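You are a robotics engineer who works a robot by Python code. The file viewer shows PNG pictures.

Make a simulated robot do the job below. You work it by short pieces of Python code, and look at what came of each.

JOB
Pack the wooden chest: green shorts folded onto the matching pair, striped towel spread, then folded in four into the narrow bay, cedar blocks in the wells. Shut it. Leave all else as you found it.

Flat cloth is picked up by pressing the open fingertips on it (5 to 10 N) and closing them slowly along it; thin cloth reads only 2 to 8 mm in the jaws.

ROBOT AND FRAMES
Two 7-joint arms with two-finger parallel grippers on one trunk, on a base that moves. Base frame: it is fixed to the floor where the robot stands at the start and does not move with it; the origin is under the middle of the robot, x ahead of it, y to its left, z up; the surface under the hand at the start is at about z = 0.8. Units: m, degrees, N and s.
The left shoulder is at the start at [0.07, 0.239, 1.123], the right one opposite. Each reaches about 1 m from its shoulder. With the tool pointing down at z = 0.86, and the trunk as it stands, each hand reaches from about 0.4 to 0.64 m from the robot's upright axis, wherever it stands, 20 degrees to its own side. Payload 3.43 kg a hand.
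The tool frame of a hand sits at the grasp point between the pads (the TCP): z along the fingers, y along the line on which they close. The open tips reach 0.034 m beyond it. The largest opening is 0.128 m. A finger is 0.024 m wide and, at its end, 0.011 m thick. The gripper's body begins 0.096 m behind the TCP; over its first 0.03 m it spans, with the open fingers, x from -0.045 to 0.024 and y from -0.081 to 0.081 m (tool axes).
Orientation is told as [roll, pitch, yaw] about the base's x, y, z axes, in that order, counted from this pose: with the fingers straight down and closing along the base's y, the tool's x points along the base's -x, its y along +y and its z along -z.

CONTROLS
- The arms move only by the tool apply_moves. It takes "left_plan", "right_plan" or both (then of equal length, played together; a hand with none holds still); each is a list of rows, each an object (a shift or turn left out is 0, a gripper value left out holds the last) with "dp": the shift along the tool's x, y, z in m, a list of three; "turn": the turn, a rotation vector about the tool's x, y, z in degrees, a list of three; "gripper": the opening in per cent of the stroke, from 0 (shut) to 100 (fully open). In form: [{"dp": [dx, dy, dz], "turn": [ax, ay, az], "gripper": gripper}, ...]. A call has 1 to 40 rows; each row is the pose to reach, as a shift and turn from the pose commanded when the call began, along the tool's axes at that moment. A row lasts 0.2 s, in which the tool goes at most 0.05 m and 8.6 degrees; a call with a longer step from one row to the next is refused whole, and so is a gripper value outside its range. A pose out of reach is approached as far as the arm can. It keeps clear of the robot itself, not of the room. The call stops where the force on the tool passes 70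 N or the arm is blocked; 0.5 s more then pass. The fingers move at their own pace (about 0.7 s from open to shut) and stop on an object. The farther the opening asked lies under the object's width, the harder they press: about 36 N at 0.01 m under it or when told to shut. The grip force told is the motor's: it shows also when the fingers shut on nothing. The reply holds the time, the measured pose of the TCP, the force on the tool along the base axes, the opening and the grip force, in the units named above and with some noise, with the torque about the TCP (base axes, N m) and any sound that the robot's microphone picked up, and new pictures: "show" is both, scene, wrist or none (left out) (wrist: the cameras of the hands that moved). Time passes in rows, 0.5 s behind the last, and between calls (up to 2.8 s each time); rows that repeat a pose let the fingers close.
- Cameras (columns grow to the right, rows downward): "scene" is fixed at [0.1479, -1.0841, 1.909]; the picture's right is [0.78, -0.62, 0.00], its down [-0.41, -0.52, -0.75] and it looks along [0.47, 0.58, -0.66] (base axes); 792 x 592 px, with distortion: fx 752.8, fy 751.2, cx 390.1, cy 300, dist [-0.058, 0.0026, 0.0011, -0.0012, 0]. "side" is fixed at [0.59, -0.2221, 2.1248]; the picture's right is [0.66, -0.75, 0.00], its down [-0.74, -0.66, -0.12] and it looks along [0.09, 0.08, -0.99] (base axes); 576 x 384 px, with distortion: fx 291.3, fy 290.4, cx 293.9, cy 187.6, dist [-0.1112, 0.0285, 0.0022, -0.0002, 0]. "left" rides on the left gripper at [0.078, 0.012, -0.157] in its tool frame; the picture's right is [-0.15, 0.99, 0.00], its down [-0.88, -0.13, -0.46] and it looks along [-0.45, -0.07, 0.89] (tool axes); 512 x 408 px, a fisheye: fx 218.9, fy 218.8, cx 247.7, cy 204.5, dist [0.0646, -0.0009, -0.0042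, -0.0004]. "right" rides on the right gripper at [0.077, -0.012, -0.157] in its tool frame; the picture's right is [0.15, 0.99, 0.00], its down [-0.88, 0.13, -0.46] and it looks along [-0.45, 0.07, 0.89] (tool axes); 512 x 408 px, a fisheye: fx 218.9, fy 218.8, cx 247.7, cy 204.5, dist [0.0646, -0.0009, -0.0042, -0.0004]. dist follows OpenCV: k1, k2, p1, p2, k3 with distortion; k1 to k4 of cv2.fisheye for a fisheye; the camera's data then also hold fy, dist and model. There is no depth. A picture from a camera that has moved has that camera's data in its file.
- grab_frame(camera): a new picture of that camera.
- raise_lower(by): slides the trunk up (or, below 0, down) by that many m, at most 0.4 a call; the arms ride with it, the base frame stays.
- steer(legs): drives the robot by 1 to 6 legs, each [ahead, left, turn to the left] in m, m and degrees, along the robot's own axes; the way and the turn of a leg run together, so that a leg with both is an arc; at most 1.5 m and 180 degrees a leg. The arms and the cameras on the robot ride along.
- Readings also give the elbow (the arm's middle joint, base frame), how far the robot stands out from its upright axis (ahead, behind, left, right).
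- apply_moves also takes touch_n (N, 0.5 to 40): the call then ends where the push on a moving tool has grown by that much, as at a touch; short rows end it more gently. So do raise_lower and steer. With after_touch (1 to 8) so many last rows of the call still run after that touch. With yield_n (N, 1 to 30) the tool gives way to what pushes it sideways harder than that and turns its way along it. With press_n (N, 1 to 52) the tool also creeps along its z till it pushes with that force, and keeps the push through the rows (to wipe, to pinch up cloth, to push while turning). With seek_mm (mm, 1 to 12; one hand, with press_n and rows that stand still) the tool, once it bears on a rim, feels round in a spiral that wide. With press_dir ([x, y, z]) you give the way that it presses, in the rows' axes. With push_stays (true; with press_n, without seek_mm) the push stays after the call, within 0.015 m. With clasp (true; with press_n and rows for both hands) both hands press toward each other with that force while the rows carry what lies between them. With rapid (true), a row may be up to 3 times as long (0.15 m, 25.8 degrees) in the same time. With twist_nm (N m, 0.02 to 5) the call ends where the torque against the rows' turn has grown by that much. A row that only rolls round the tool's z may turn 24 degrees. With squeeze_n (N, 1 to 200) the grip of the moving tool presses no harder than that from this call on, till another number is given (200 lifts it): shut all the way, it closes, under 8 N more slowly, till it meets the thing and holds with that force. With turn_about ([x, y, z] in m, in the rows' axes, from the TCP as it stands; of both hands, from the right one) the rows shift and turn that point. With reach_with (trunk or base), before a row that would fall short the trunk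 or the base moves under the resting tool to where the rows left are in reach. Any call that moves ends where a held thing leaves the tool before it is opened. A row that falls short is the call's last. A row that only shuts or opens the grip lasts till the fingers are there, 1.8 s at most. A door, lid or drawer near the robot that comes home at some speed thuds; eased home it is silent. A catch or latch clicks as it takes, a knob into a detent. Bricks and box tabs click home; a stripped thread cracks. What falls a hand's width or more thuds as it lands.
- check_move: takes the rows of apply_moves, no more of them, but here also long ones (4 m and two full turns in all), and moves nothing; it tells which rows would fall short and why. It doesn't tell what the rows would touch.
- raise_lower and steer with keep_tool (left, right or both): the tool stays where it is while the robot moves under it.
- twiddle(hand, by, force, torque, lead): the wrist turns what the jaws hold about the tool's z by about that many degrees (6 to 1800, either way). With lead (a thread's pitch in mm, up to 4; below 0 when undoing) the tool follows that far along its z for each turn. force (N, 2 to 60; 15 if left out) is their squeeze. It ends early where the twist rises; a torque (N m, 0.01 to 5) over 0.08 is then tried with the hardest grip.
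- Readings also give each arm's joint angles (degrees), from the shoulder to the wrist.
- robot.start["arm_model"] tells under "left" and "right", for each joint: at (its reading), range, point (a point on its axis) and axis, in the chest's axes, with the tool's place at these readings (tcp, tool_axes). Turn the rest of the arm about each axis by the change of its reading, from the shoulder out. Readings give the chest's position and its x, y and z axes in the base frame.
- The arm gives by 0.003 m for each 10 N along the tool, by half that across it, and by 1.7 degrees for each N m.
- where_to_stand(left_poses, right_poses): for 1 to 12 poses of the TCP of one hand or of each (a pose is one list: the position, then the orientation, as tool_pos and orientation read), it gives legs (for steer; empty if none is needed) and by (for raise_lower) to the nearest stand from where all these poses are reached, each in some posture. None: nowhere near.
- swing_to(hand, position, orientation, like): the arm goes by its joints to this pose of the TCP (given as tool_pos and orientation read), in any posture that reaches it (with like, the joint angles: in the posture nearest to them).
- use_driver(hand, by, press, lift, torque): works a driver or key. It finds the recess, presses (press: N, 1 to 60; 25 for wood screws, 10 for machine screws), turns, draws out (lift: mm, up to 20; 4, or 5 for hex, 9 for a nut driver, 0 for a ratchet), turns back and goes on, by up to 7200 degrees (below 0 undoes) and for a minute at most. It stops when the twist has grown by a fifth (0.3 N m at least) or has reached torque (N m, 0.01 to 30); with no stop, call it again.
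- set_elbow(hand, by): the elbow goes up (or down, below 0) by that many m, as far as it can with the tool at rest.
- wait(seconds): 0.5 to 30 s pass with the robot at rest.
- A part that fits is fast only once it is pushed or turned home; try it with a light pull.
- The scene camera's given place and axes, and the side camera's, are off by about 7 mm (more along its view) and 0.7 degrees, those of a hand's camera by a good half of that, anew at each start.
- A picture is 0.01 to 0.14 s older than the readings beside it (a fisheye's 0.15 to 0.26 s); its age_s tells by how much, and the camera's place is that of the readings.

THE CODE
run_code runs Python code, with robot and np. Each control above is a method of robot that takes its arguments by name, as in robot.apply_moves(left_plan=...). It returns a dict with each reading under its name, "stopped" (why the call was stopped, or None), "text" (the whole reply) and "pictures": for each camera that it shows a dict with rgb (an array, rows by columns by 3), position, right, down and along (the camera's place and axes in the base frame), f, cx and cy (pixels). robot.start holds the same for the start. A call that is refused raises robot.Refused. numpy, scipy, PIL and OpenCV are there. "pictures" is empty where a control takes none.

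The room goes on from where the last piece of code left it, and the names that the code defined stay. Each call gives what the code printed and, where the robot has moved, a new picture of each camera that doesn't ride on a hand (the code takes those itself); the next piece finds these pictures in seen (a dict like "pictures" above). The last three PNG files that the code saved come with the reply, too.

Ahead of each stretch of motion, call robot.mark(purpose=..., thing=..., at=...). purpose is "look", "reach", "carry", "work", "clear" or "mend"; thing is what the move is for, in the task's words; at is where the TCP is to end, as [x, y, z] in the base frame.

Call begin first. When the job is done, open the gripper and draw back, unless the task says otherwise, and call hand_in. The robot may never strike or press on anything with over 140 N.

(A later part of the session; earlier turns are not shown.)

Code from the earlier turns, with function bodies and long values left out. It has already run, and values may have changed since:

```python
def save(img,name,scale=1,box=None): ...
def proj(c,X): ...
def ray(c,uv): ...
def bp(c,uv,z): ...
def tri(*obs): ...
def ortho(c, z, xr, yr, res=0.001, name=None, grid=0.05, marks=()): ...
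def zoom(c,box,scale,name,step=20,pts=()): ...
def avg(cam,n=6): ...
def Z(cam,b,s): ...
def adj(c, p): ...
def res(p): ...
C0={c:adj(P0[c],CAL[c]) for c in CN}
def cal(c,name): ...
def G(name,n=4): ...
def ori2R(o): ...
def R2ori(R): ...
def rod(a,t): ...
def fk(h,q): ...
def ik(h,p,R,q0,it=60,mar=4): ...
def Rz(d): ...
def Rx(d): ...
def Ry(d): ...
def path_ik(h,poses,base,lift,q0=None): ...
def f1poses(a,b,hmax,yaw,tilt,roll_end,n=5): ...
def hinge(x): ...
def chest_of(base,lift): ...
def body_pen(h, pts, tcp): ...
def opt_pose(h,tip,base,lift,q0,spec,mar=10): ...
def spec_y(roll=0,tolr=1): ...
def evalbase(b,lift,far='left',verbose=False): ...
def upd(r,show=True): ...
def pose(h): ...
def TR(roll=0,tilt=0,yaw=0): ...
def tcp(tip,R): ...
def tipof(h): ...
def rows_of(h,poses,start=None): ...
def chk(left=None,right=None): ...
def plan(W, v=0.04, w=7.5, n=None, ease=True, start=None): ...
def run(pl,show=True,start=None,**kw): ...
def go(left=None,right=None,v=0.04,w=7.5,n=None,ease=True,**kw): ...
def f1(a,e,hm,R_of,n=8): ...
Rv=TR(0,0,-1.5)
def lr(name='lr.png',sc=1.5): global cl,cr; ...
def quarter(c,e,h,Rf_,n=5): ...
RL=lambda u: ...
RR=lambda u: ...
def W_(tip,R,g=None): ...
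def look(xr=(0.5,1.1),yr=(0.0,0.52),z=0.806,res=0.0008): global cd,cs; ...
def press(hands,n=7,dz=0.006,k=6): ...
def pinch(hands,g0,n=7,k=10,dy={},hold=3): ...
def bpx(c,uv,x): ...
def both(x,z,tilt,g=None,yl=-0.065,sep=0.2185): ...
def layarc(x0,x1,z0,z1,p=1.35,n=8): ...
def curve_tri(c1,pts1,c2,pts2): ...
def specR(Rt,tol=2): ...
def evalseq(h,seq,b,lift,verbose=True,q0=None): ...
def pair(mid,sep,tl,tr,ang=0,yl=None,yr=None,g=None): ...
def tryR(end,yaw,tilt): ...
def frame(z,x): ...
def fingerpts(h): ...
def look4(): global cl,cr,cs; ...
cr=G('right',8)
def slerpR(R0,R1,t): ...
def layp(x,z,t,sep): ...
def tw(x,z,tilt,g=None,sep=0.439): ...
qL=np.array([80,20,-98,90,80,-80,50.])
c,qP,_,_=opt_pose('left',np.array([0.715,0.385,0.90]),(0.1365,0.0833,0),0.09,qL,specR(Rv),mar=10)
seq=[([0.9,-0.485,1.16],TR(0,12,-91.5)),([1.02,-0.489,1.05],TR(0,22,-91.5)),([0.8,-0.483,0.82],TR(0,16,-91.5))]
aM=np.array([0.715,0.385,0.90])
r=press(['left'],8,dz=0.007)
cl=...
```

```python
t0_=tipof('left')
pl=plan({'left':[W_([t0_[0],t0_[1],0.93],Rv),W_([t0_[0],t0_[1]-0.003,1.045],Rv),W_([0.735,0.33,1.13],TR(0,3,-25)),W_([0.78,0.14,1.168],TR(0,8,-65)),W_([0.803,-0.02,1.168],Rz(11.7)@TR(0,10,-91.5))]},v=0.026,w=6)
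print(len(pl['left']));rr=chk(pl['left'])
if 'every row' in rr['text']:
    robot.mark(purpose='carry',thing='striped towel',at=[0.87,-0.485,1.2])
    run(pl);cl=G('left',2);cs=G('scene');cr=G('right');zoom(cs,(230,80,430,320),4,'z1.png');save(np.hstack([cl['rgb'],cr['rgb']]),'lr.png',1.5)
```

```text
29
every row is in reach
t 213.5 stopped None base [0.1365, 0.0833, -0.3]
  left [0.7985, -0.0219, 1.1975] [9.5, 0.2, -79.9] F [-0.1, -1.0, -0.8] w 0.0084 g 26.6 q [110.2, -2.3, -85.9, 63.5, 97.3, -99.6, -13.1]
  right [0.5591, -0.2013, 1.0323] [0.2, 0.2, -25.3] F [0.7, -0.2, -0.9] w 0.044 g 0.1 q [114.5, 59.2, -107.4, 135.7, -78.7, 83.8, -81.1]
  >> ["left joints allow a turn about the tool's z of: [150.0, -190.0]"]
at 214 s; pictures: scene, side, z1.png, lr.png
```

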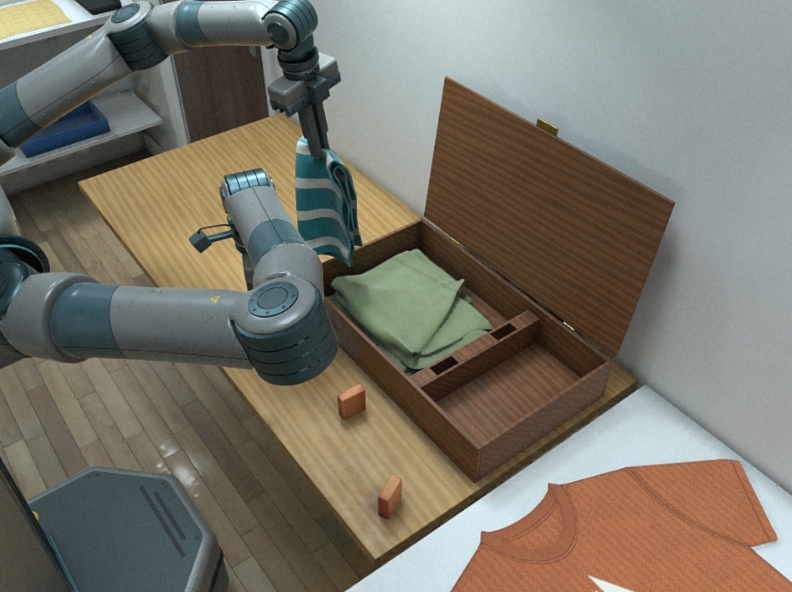

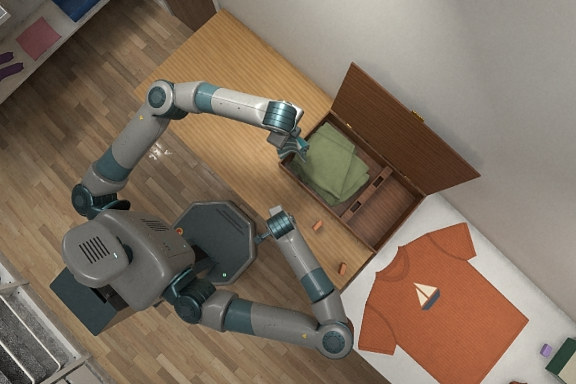

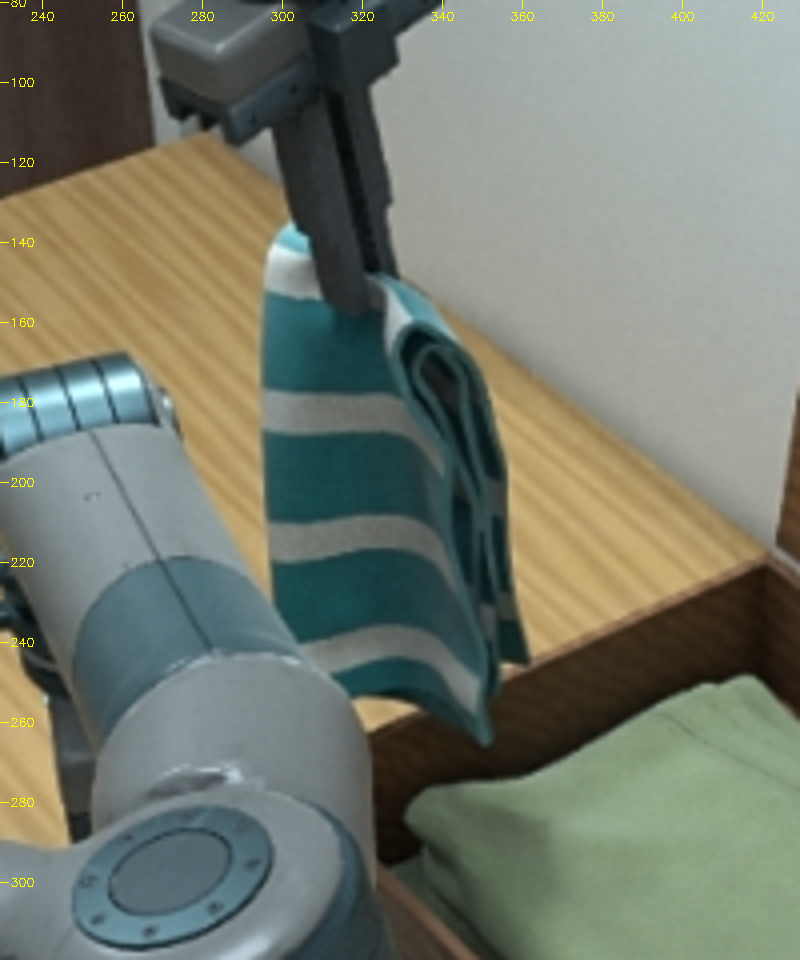

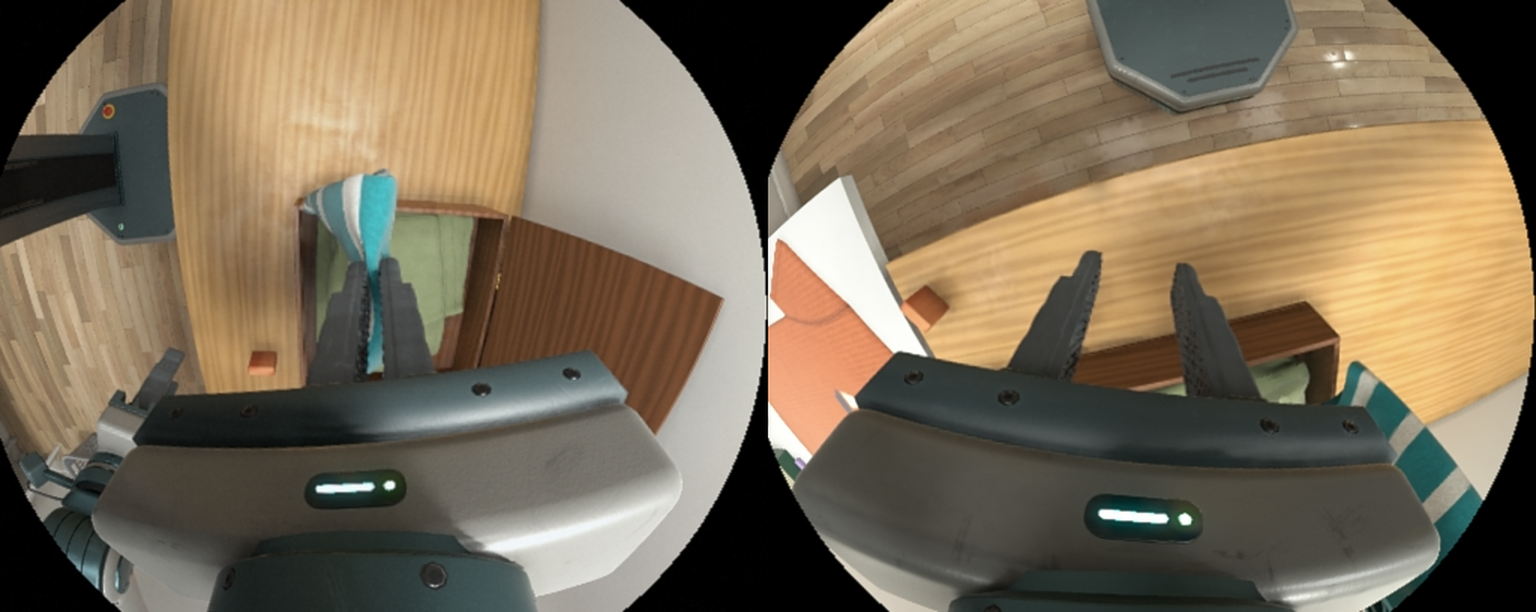

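```python
upd(robot.steer(legs=[[0.135,-0.31,-11.7]]))
cl=G('left',4);cs=G('scene');cr=G('right');cd=G('side');save(np.hstack([cl['rgb'],cr['rgb']]),'lr.png',1.5)
ortho(cd,0.893,(0.68,1.12),(-0.62,-0.3),0.0005,'o1.png');print(tipof('left'))
```

```text
t 218.0 stopped None base [0.2322, -0.2473, -12.7]
  left [0.8593, -0.485, 1.1971] [9.5, 0.2, -92.0] F [0.2, -1.4, -0.5] w 0.0084 g 26.7 q [110.2, -2.3, -86.0, 63.5, 97.3, -99.6, -13.0]
  right [0.5876, -0.6099, 1.0322] [0.3, 0.2, -37.4] F [-0.2, -0.5, -0.6] w 0.044 g 0.0 q [114.5, 59.2, -107.4, 135.7, -78.7, 83.8, -81.2]
[ 0.8649 -0.4851  1.1636]
at 219 s; pictures: scene, side, lr.png, o1.png
```

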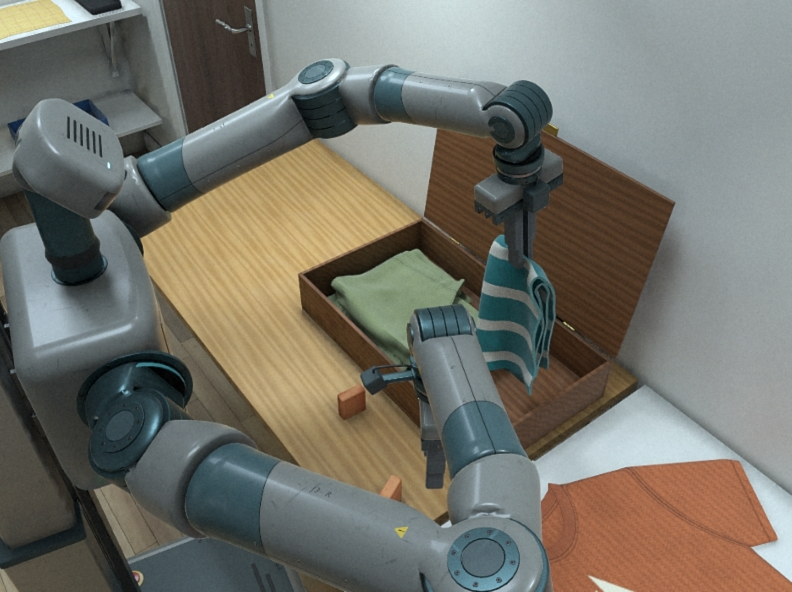

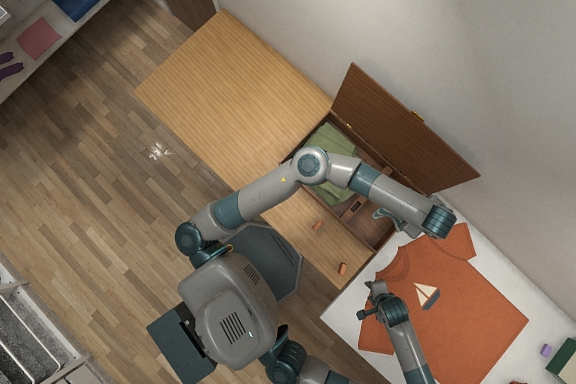

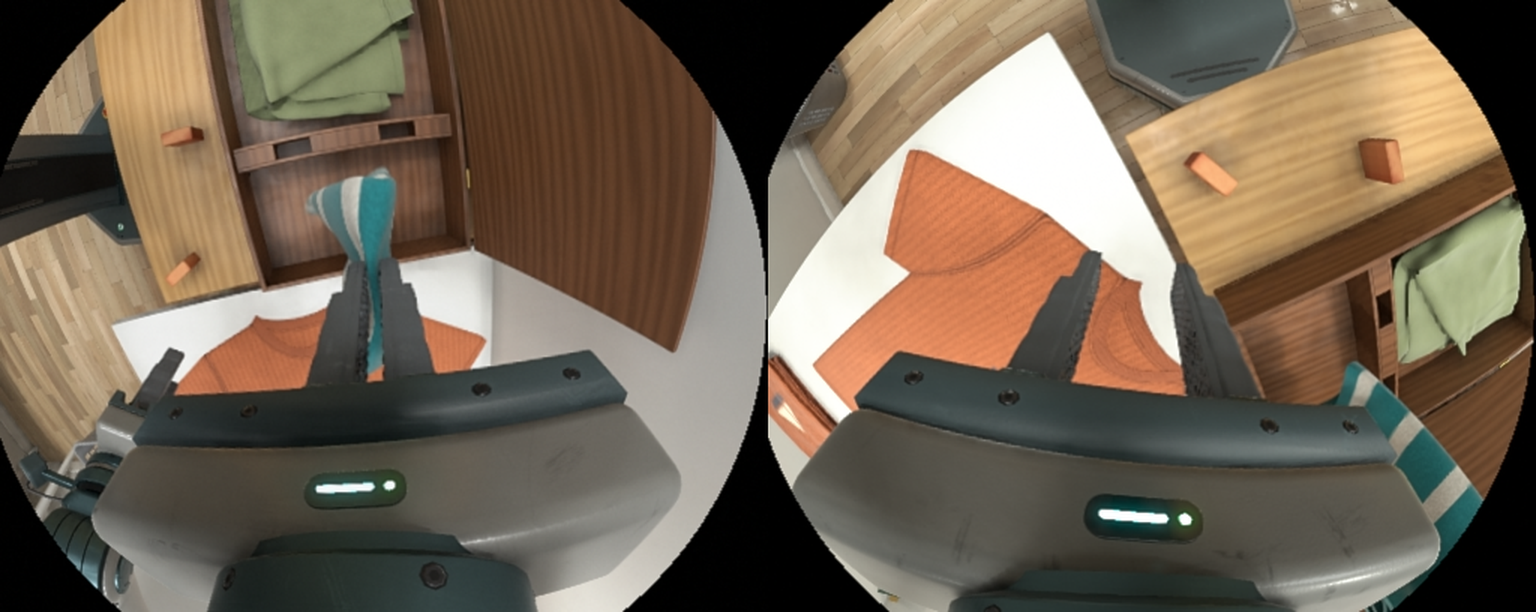

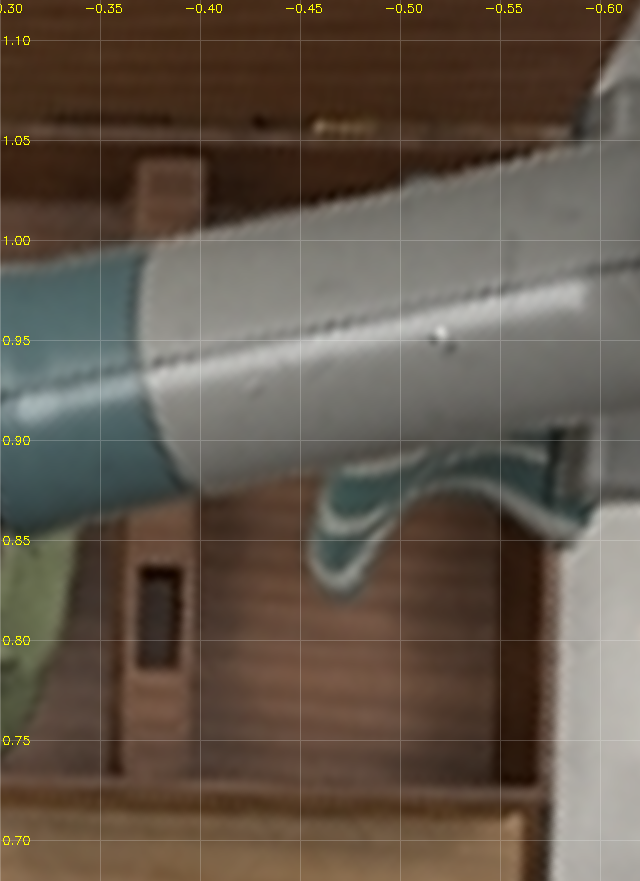

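```python
T6=dict(left=G('left',8),right=G('right',8),scene=G('scene',8),side=G('side',8))
zoom(T6['scene'],(450,220,620,420),5.5,'z1.png',10)
ortho(T6['left'],0.871,(0.68,1.1),(-0.62,-0.3),0.0005,'o1.png')
zoom(T6['left'],(180,90,290,200),8,'z2.png',10)
```

```text
at 221 s; pictures: z1.png, o1.png, z2.png
```

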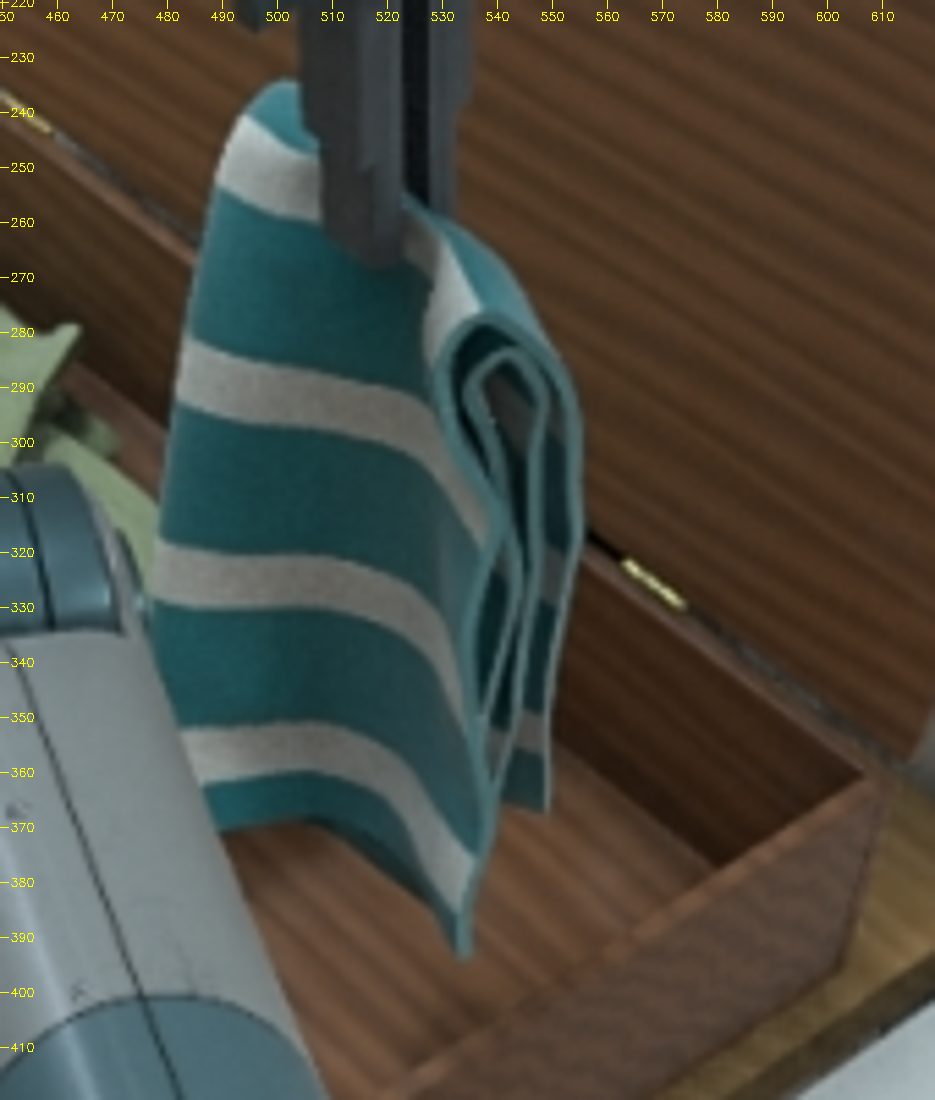

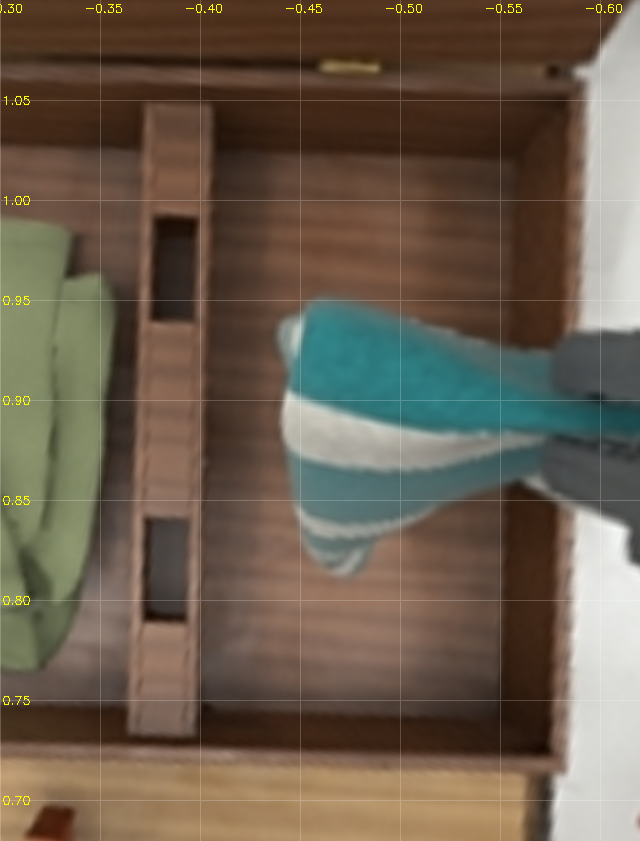

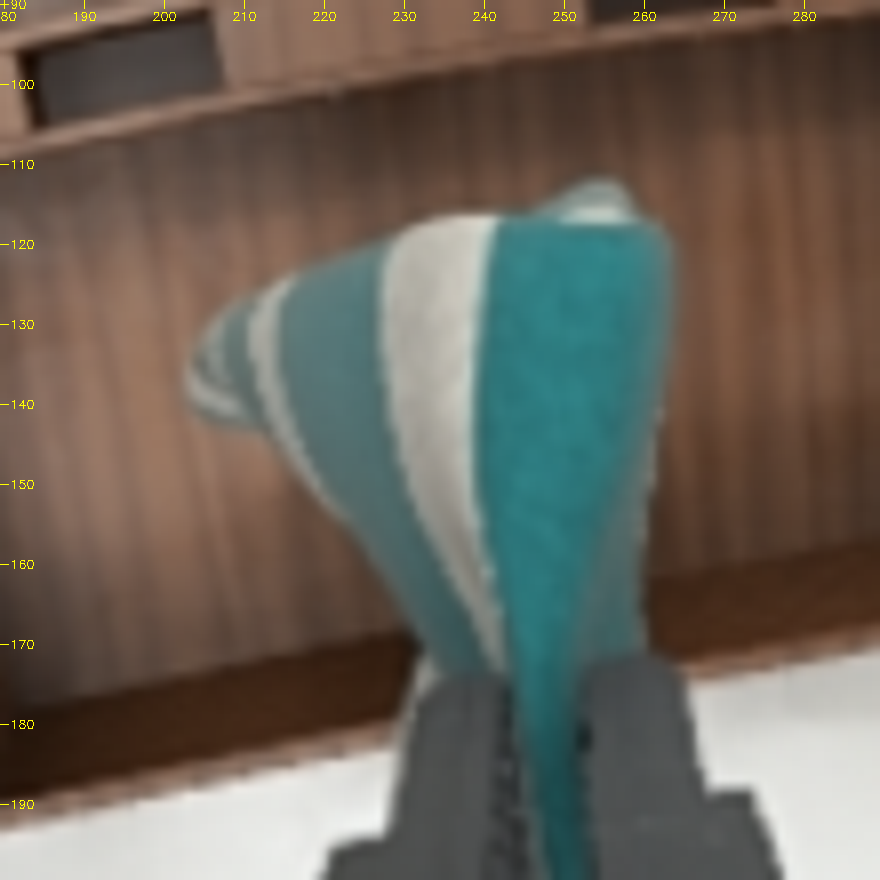

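```python
s6=Z(T6['scene'],(450,220),5.5)
zoom(T6['side'],(360,195,410,245),16,'z1.png',5);zoom(T6['right'],(370,225,500,360),7,'z2.png',10)
for nm,uv in [('nearR',s6(464,958)),('farR',s6(547,812))]:
    print(nm,[bp(uv[0],uv[1],z).round(3) for z in (0.93,0.94,0.95)])
l7=Z(T6['left'],(180,90),8)
for nm,uv in [('nearL',l7(205,400)),('farL',l7(600,180))]:
    print(nm,[bp(uv[0],uv[1],z).round(3) for z in (0.93,0.95,0.97)])
```

```text
nearR [array([ 0.853, -0.568,  0.93 ]), array([ 0.846, -0.573,  0.94 ]), array([ 0.838, -0.578,  0.95 ])]
farR [array([ 0.918, -0.541,  0.93 ]), array([ 0.911, -0.547,  0.94 ]), array([ 0.903, -0.553,  0.95 ])]
nearL [array([ 0.82 , -0.467,  0.93 ]), array([ 0.821, -0.464,  0.95 ]), array([ 0.822, -0.461,  0.97 ])]
farL [array([ 0.924, -0.435,  0.93 ]), array([ 0.92 , -0.434,  0.95 ]), array([ 0.916, -0.432,  0.97 ])]
at 221 s; pictures: z1.png, z2.png
```

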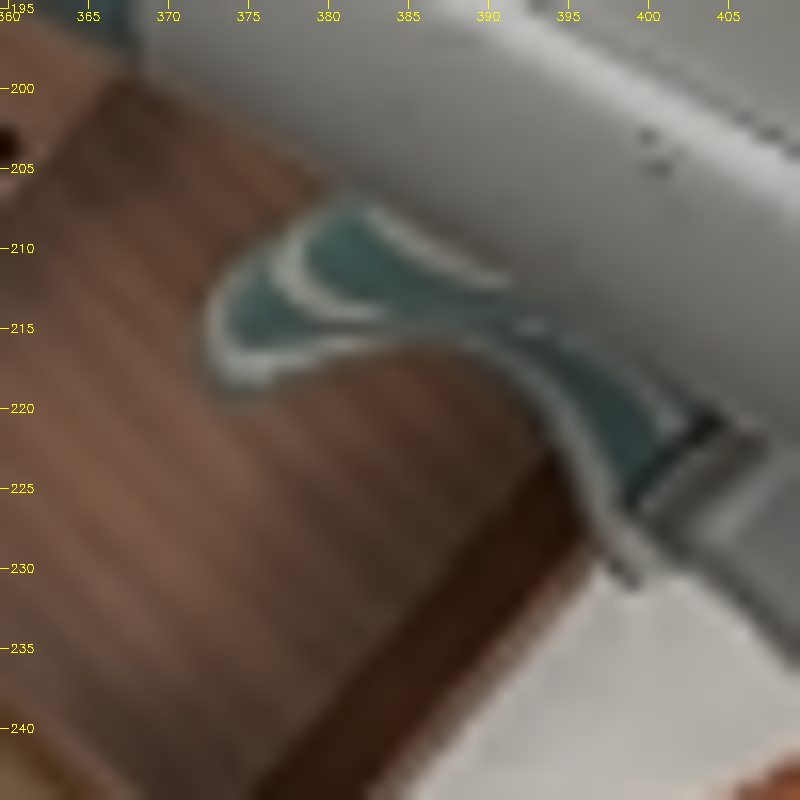

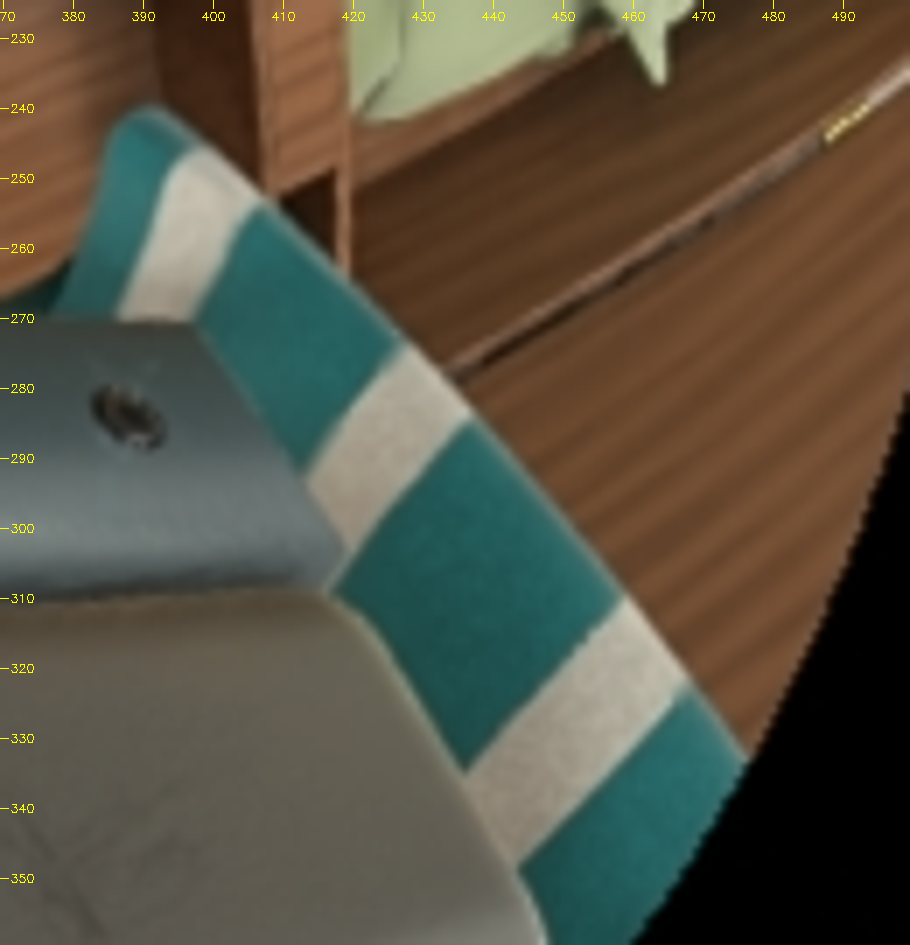

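```python
def nb(x,y,z,t,g=None): return W_([x,y,z],TR(0,t,-91.5),g)
pl=plan({'left':[nb(0.93,-0.471,1.155,10),nb(0.975,-0.471,1.10,12),nb(1.008,-0.477,1.055,14)]},v=0.018)
lay=[nb(1.005,-0.479,1.035,14)]+[nb(x,-0.479-0.004*i/7,z,14+3*i/7) for i,(x,z) in enumerate(layarc(1.005,0.80,1.035,0.833,p=1.12))]
rr=chk(pl['left']+[w[:2] for w in lay])
if 'every row' in rr['text']:
    robot.mark(purpose='carry',thing='striped towel',at=lay[-1][0].tolist())
    run(pl);cl=G('left',4);cs=G('scene');cr=G('right');save(np.hstack([cl['rgb'],cr['rgb']]),'lr.png',1.5);zoom(cs,(480,220,660,430),5,'z1.png',10)
```

```text
every row is in reach
t 224.0 stopped None base [0.2322, -0.2473, -12.7]
  left [1.0002, -0.4771, 1.0884] [13.9, 0.4, -91.6] F [-0.6, -1.4, -0.8] w 0.0084 g 26.7 q [100.3, -8.0, -91.7, 37.5, 86.8, -88.6, -33.7]
  right [0.5875, -0.6095, 1.0323] [0.2, 0.2, -37.4] F [0.0, -0.5, -0.4] w 0.044 g 0.0 q [114.5, 59.2, -107.4, 135.8, -78.7, 83.8, -81.1]
  >> ["left joints allow a turn about the tool's z of: [130.0, -200.0]"]
at 224 s; pictures: scene, side, lr.png, z1.png
```

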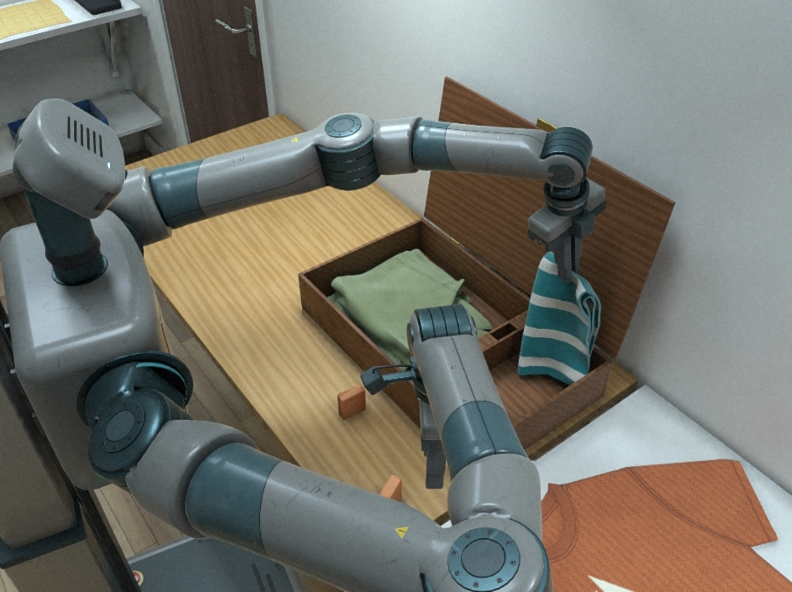

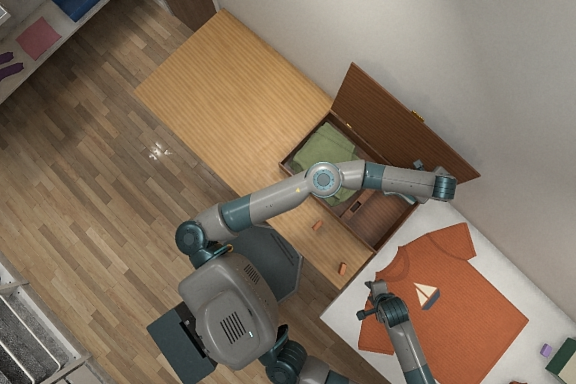

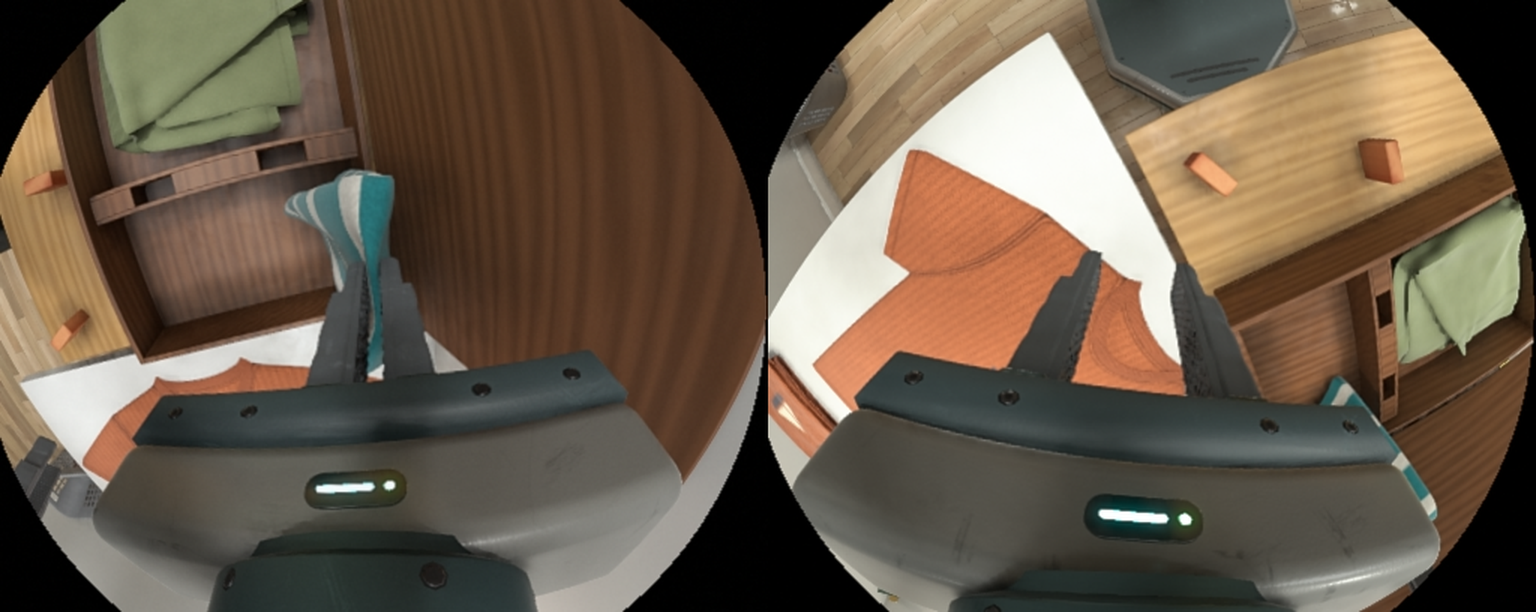

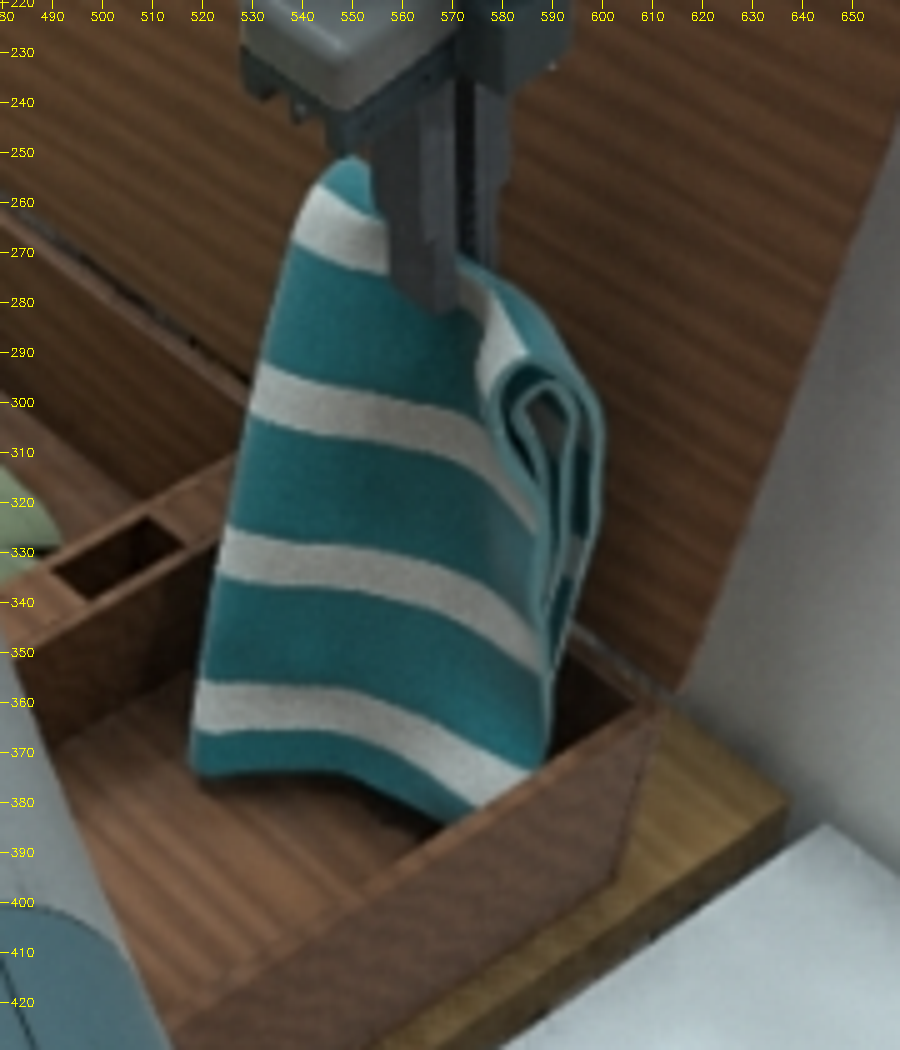

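```python
lay=[nb(1.008,-0.479,1.04,14)]+[nb(x,-0.479-0.002*i/7,z,14+2*i/7) for i,(x,z) in enumerate(layarc(1.008,0.815,1.04,0.836,p=1.25))]+[nb(0.797,-0.481,0.832,14)]
pl=plan({'left':lay},v=0.018)
rr=chk(pl['left'])
if 'every row' in rr['text']:
    run(pl);cl=G('left',4);cs=G('scene');cr=G('right');save(np.hstack([cl['rgb'],cr['rgb']]),'lr.png',1.5);zoom(cs,(420,280,640,480),5,'z1.png',10)
```

```text
every row is in reach
t 229.2 stopped None base [0.2322, -0.2473, -12.7]
  left [0.7891, -0.4814, 0.8641] [14.4, 0.1, -91.4] F [-0.1, -1.3, -0.2] w 0.0084 g 26.7 q [86.2, 0.0, -103.0, 88.5, 71.9, -79.9, 13.5]
  right [0.5876, -0.6094, 1.0323] [0.2, 0.2, -37.4] F [-0.1, -0.4, -0.6] w 0.044 g 0.0 q [114.1, 59.2, -107.6, 135.8, -79.2, 83.5, -81.0]
  >> ["left joints allow a turn about the tool's z of: [180.0, -180.0]"]
at 229 s; pictures: scene, side, lr.png, z1.png
```

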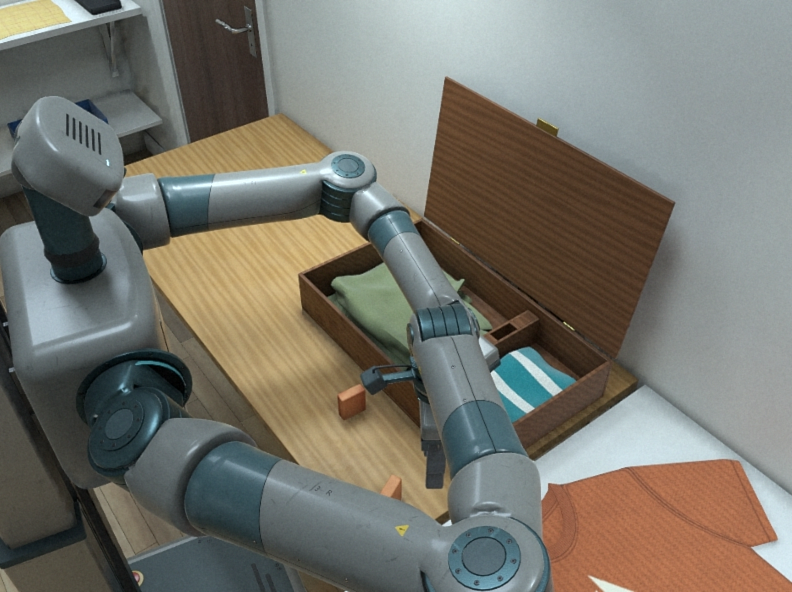

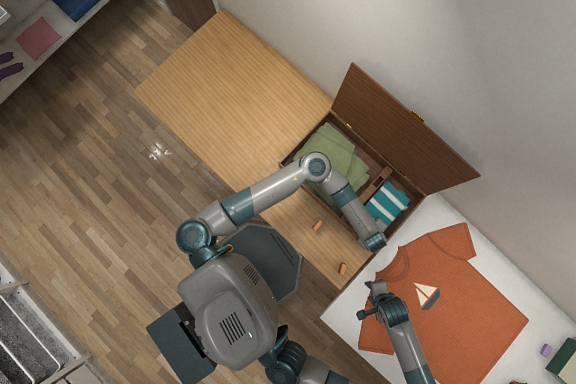

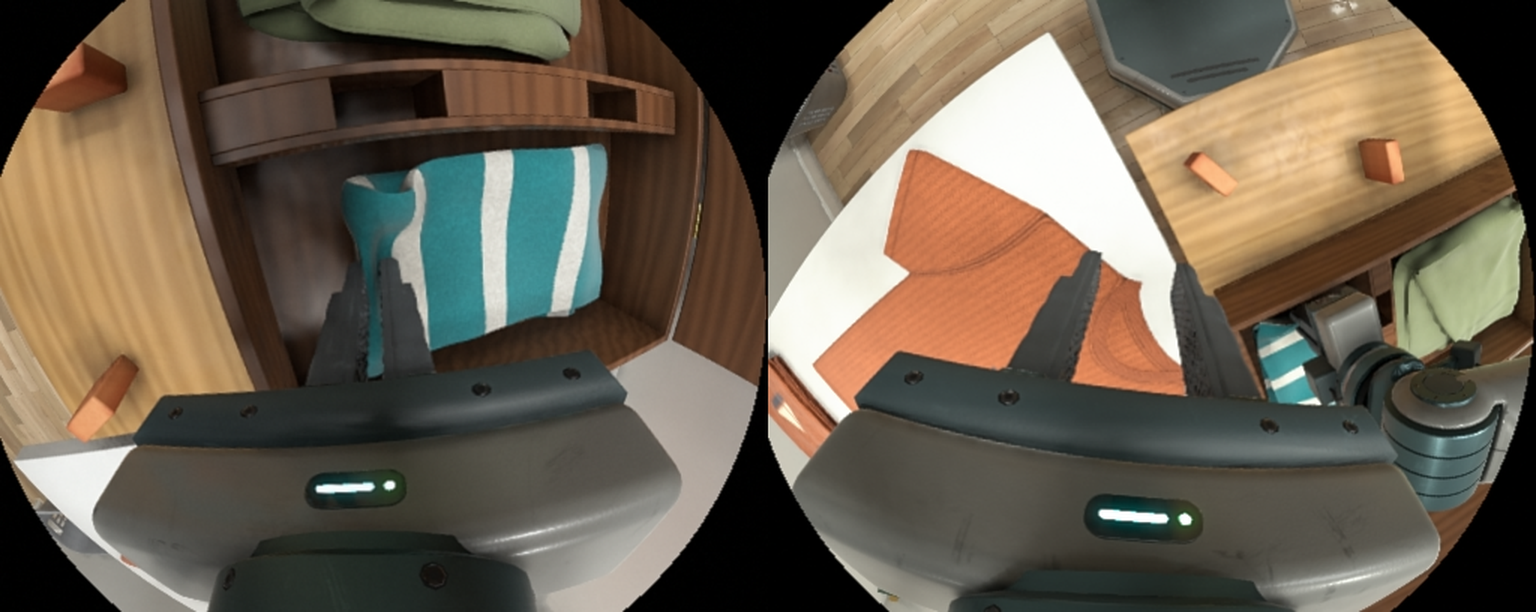

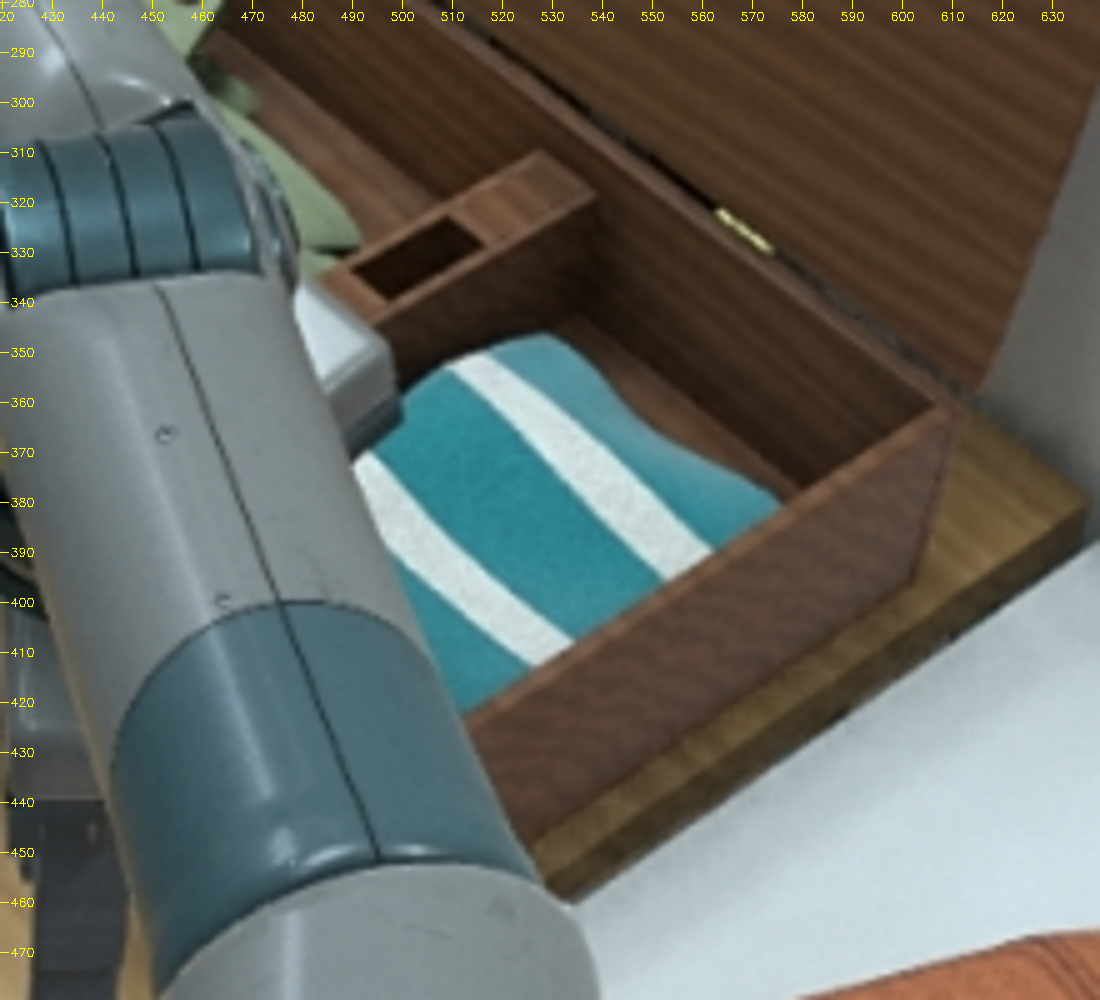

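```python
look((0.68,1.1),(-0.62,-0.33),0.83,0.0007)
save(cl['rgb'],'l.png',2.2)
print(pose('left'),tipof('left'))
```

```text
(array([ 0.7891, -0.4814,  0.8641]), array([[ 0.0244,  0.9683,  0.2487],
       [ 0.9997, -0.0241, -0.0044],
       [ 0.0017,  0.2487, -0.9686]])) [ 0.7976 -0.4815  0.8312]
at 229 s; pictures: lr.png, o.png, l.png
```

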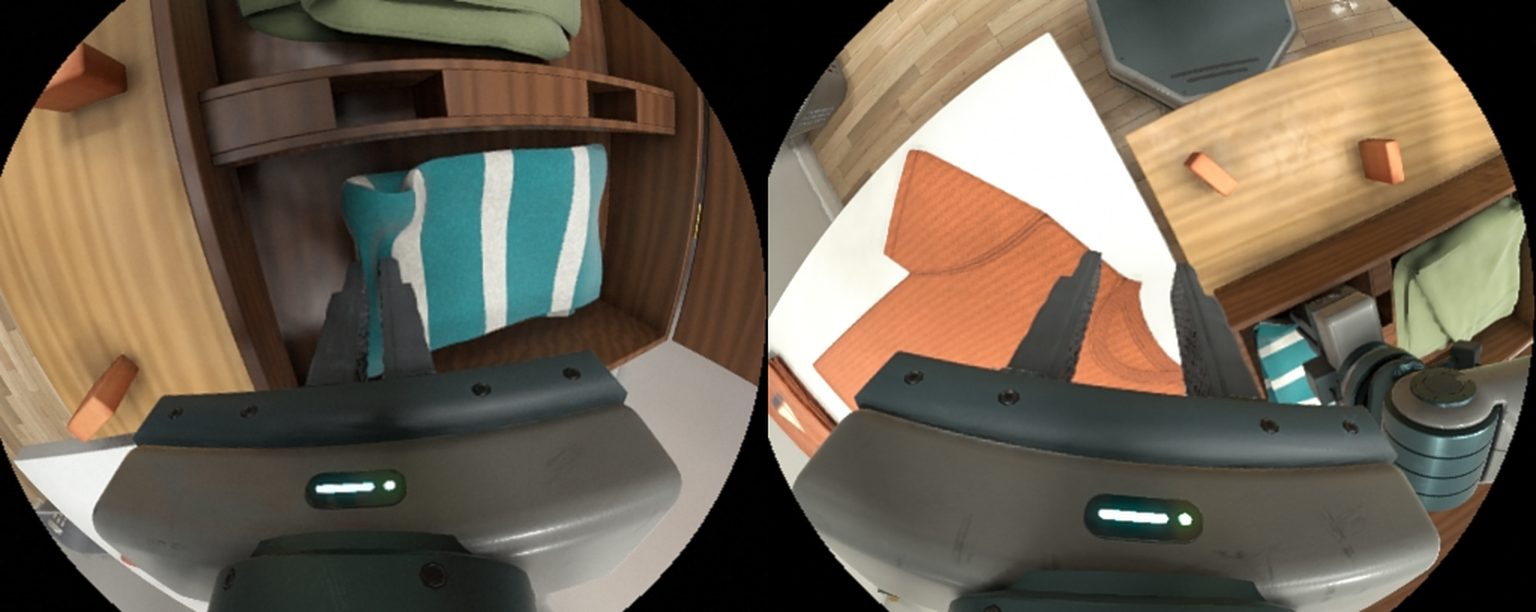

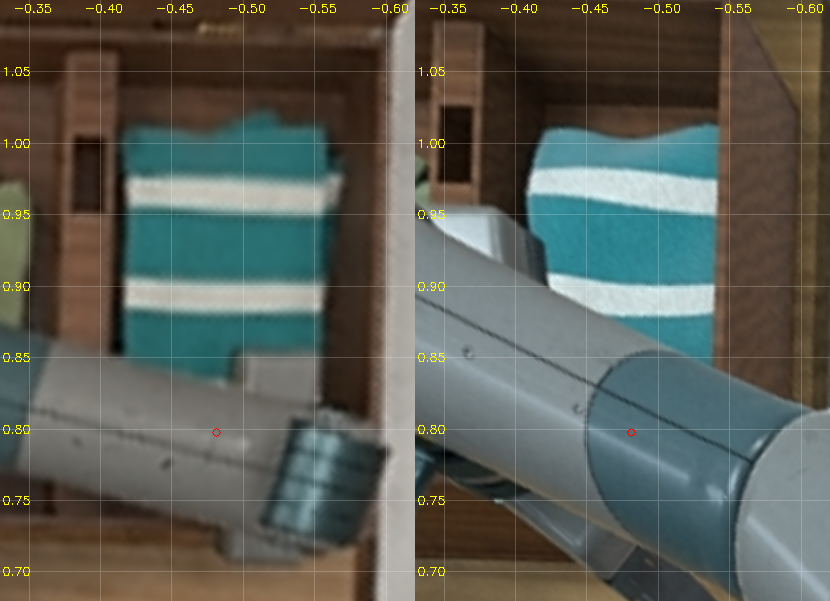

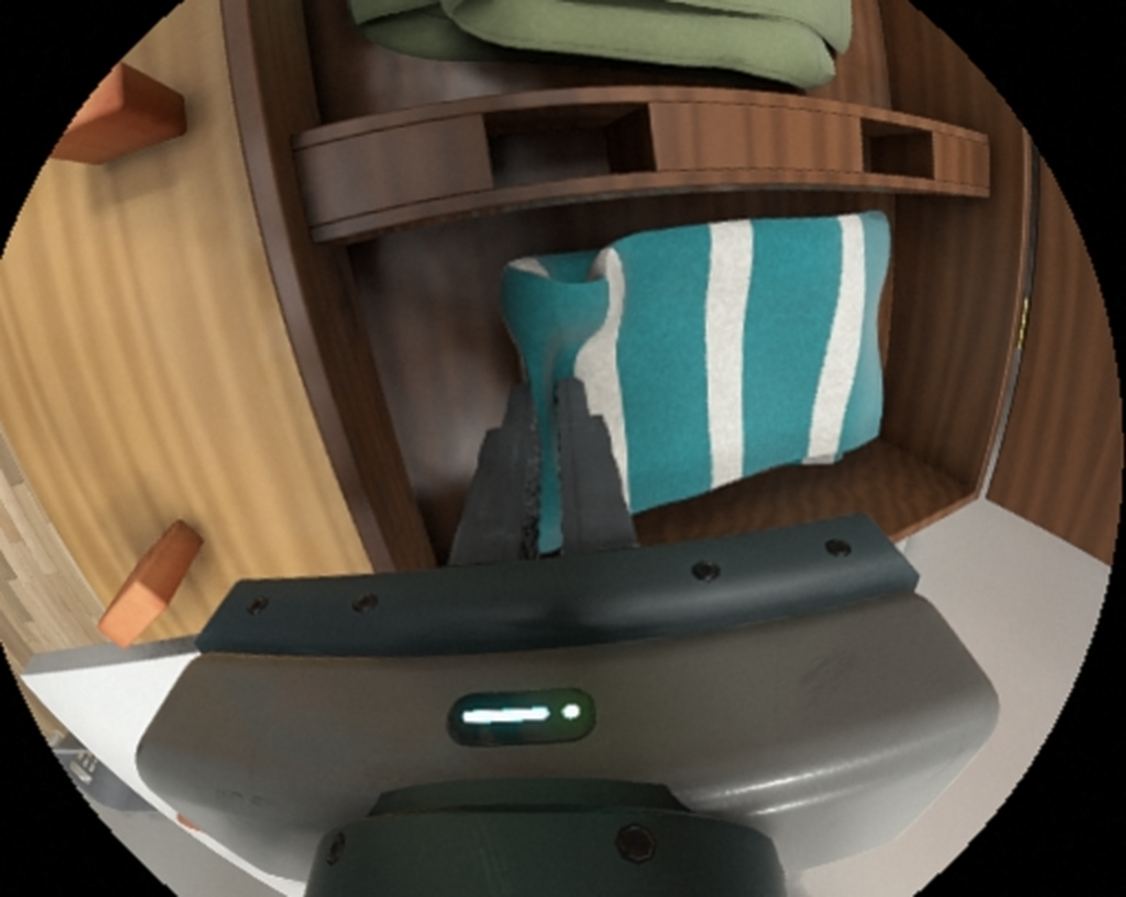

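```python
y=-0.4815
ws=[nb(0.784,y,0.829,7,None),nb(0.782,y,0.831,4,None)]
pl1=plan({'left':ws},v=0.008,w=3)
print(len(pl1['left']))
p,R,_=pl1['left'][-1]
pl2=plan({'left':[nb(0.781,y,0.837,2,20),nb(0.778,y,0.86,0,20),nb(0.772,y+0.005,0.92,0,24),nb(0.76,y+0.02,0.96,0,30)]},v=0.02,w=4,start={'left':(p,R)})
for a in pl1['left']+pl2['left']: print(np.round(a[0]+0.034*a[1][:,2],4),a[2])
chk(pl1['left']+pl2['left']);
```

```text
5
[ 0.7941 -0.4815  0.8304] None
[ 0.789  -0.4815  0.8295] None
[ 0.7846 -0.4815  0.8291] None
[ 0.7828 -0.4815  0.8298] None
[ 0.782  -0.4815  0.831 ] None
[ 0.7811 -0.4815  0.8358] 17.670697026839623
[ 0.7793 -0.4815  0.8493] 20.0
[ 0.7773 -0.4814  0.8683] 20.547430120094464
[ 0.7758 -0.4803  0.8868] 21.763887511642213
[ 0.774  -0.4785  0.9051] 22.980344903189962
[ 0.7715 -0.476   0.9228] 24.40248180521702
[ 0.7673 -0.471   0.9397] 26.89026766956501
[ 0.7628 -0.4651  0.9528] 28.880496361043402
[ 0.76   -0.4615  0.96  ] 30.0
every row is in reach
at 229 s; pictures: scene, side
```

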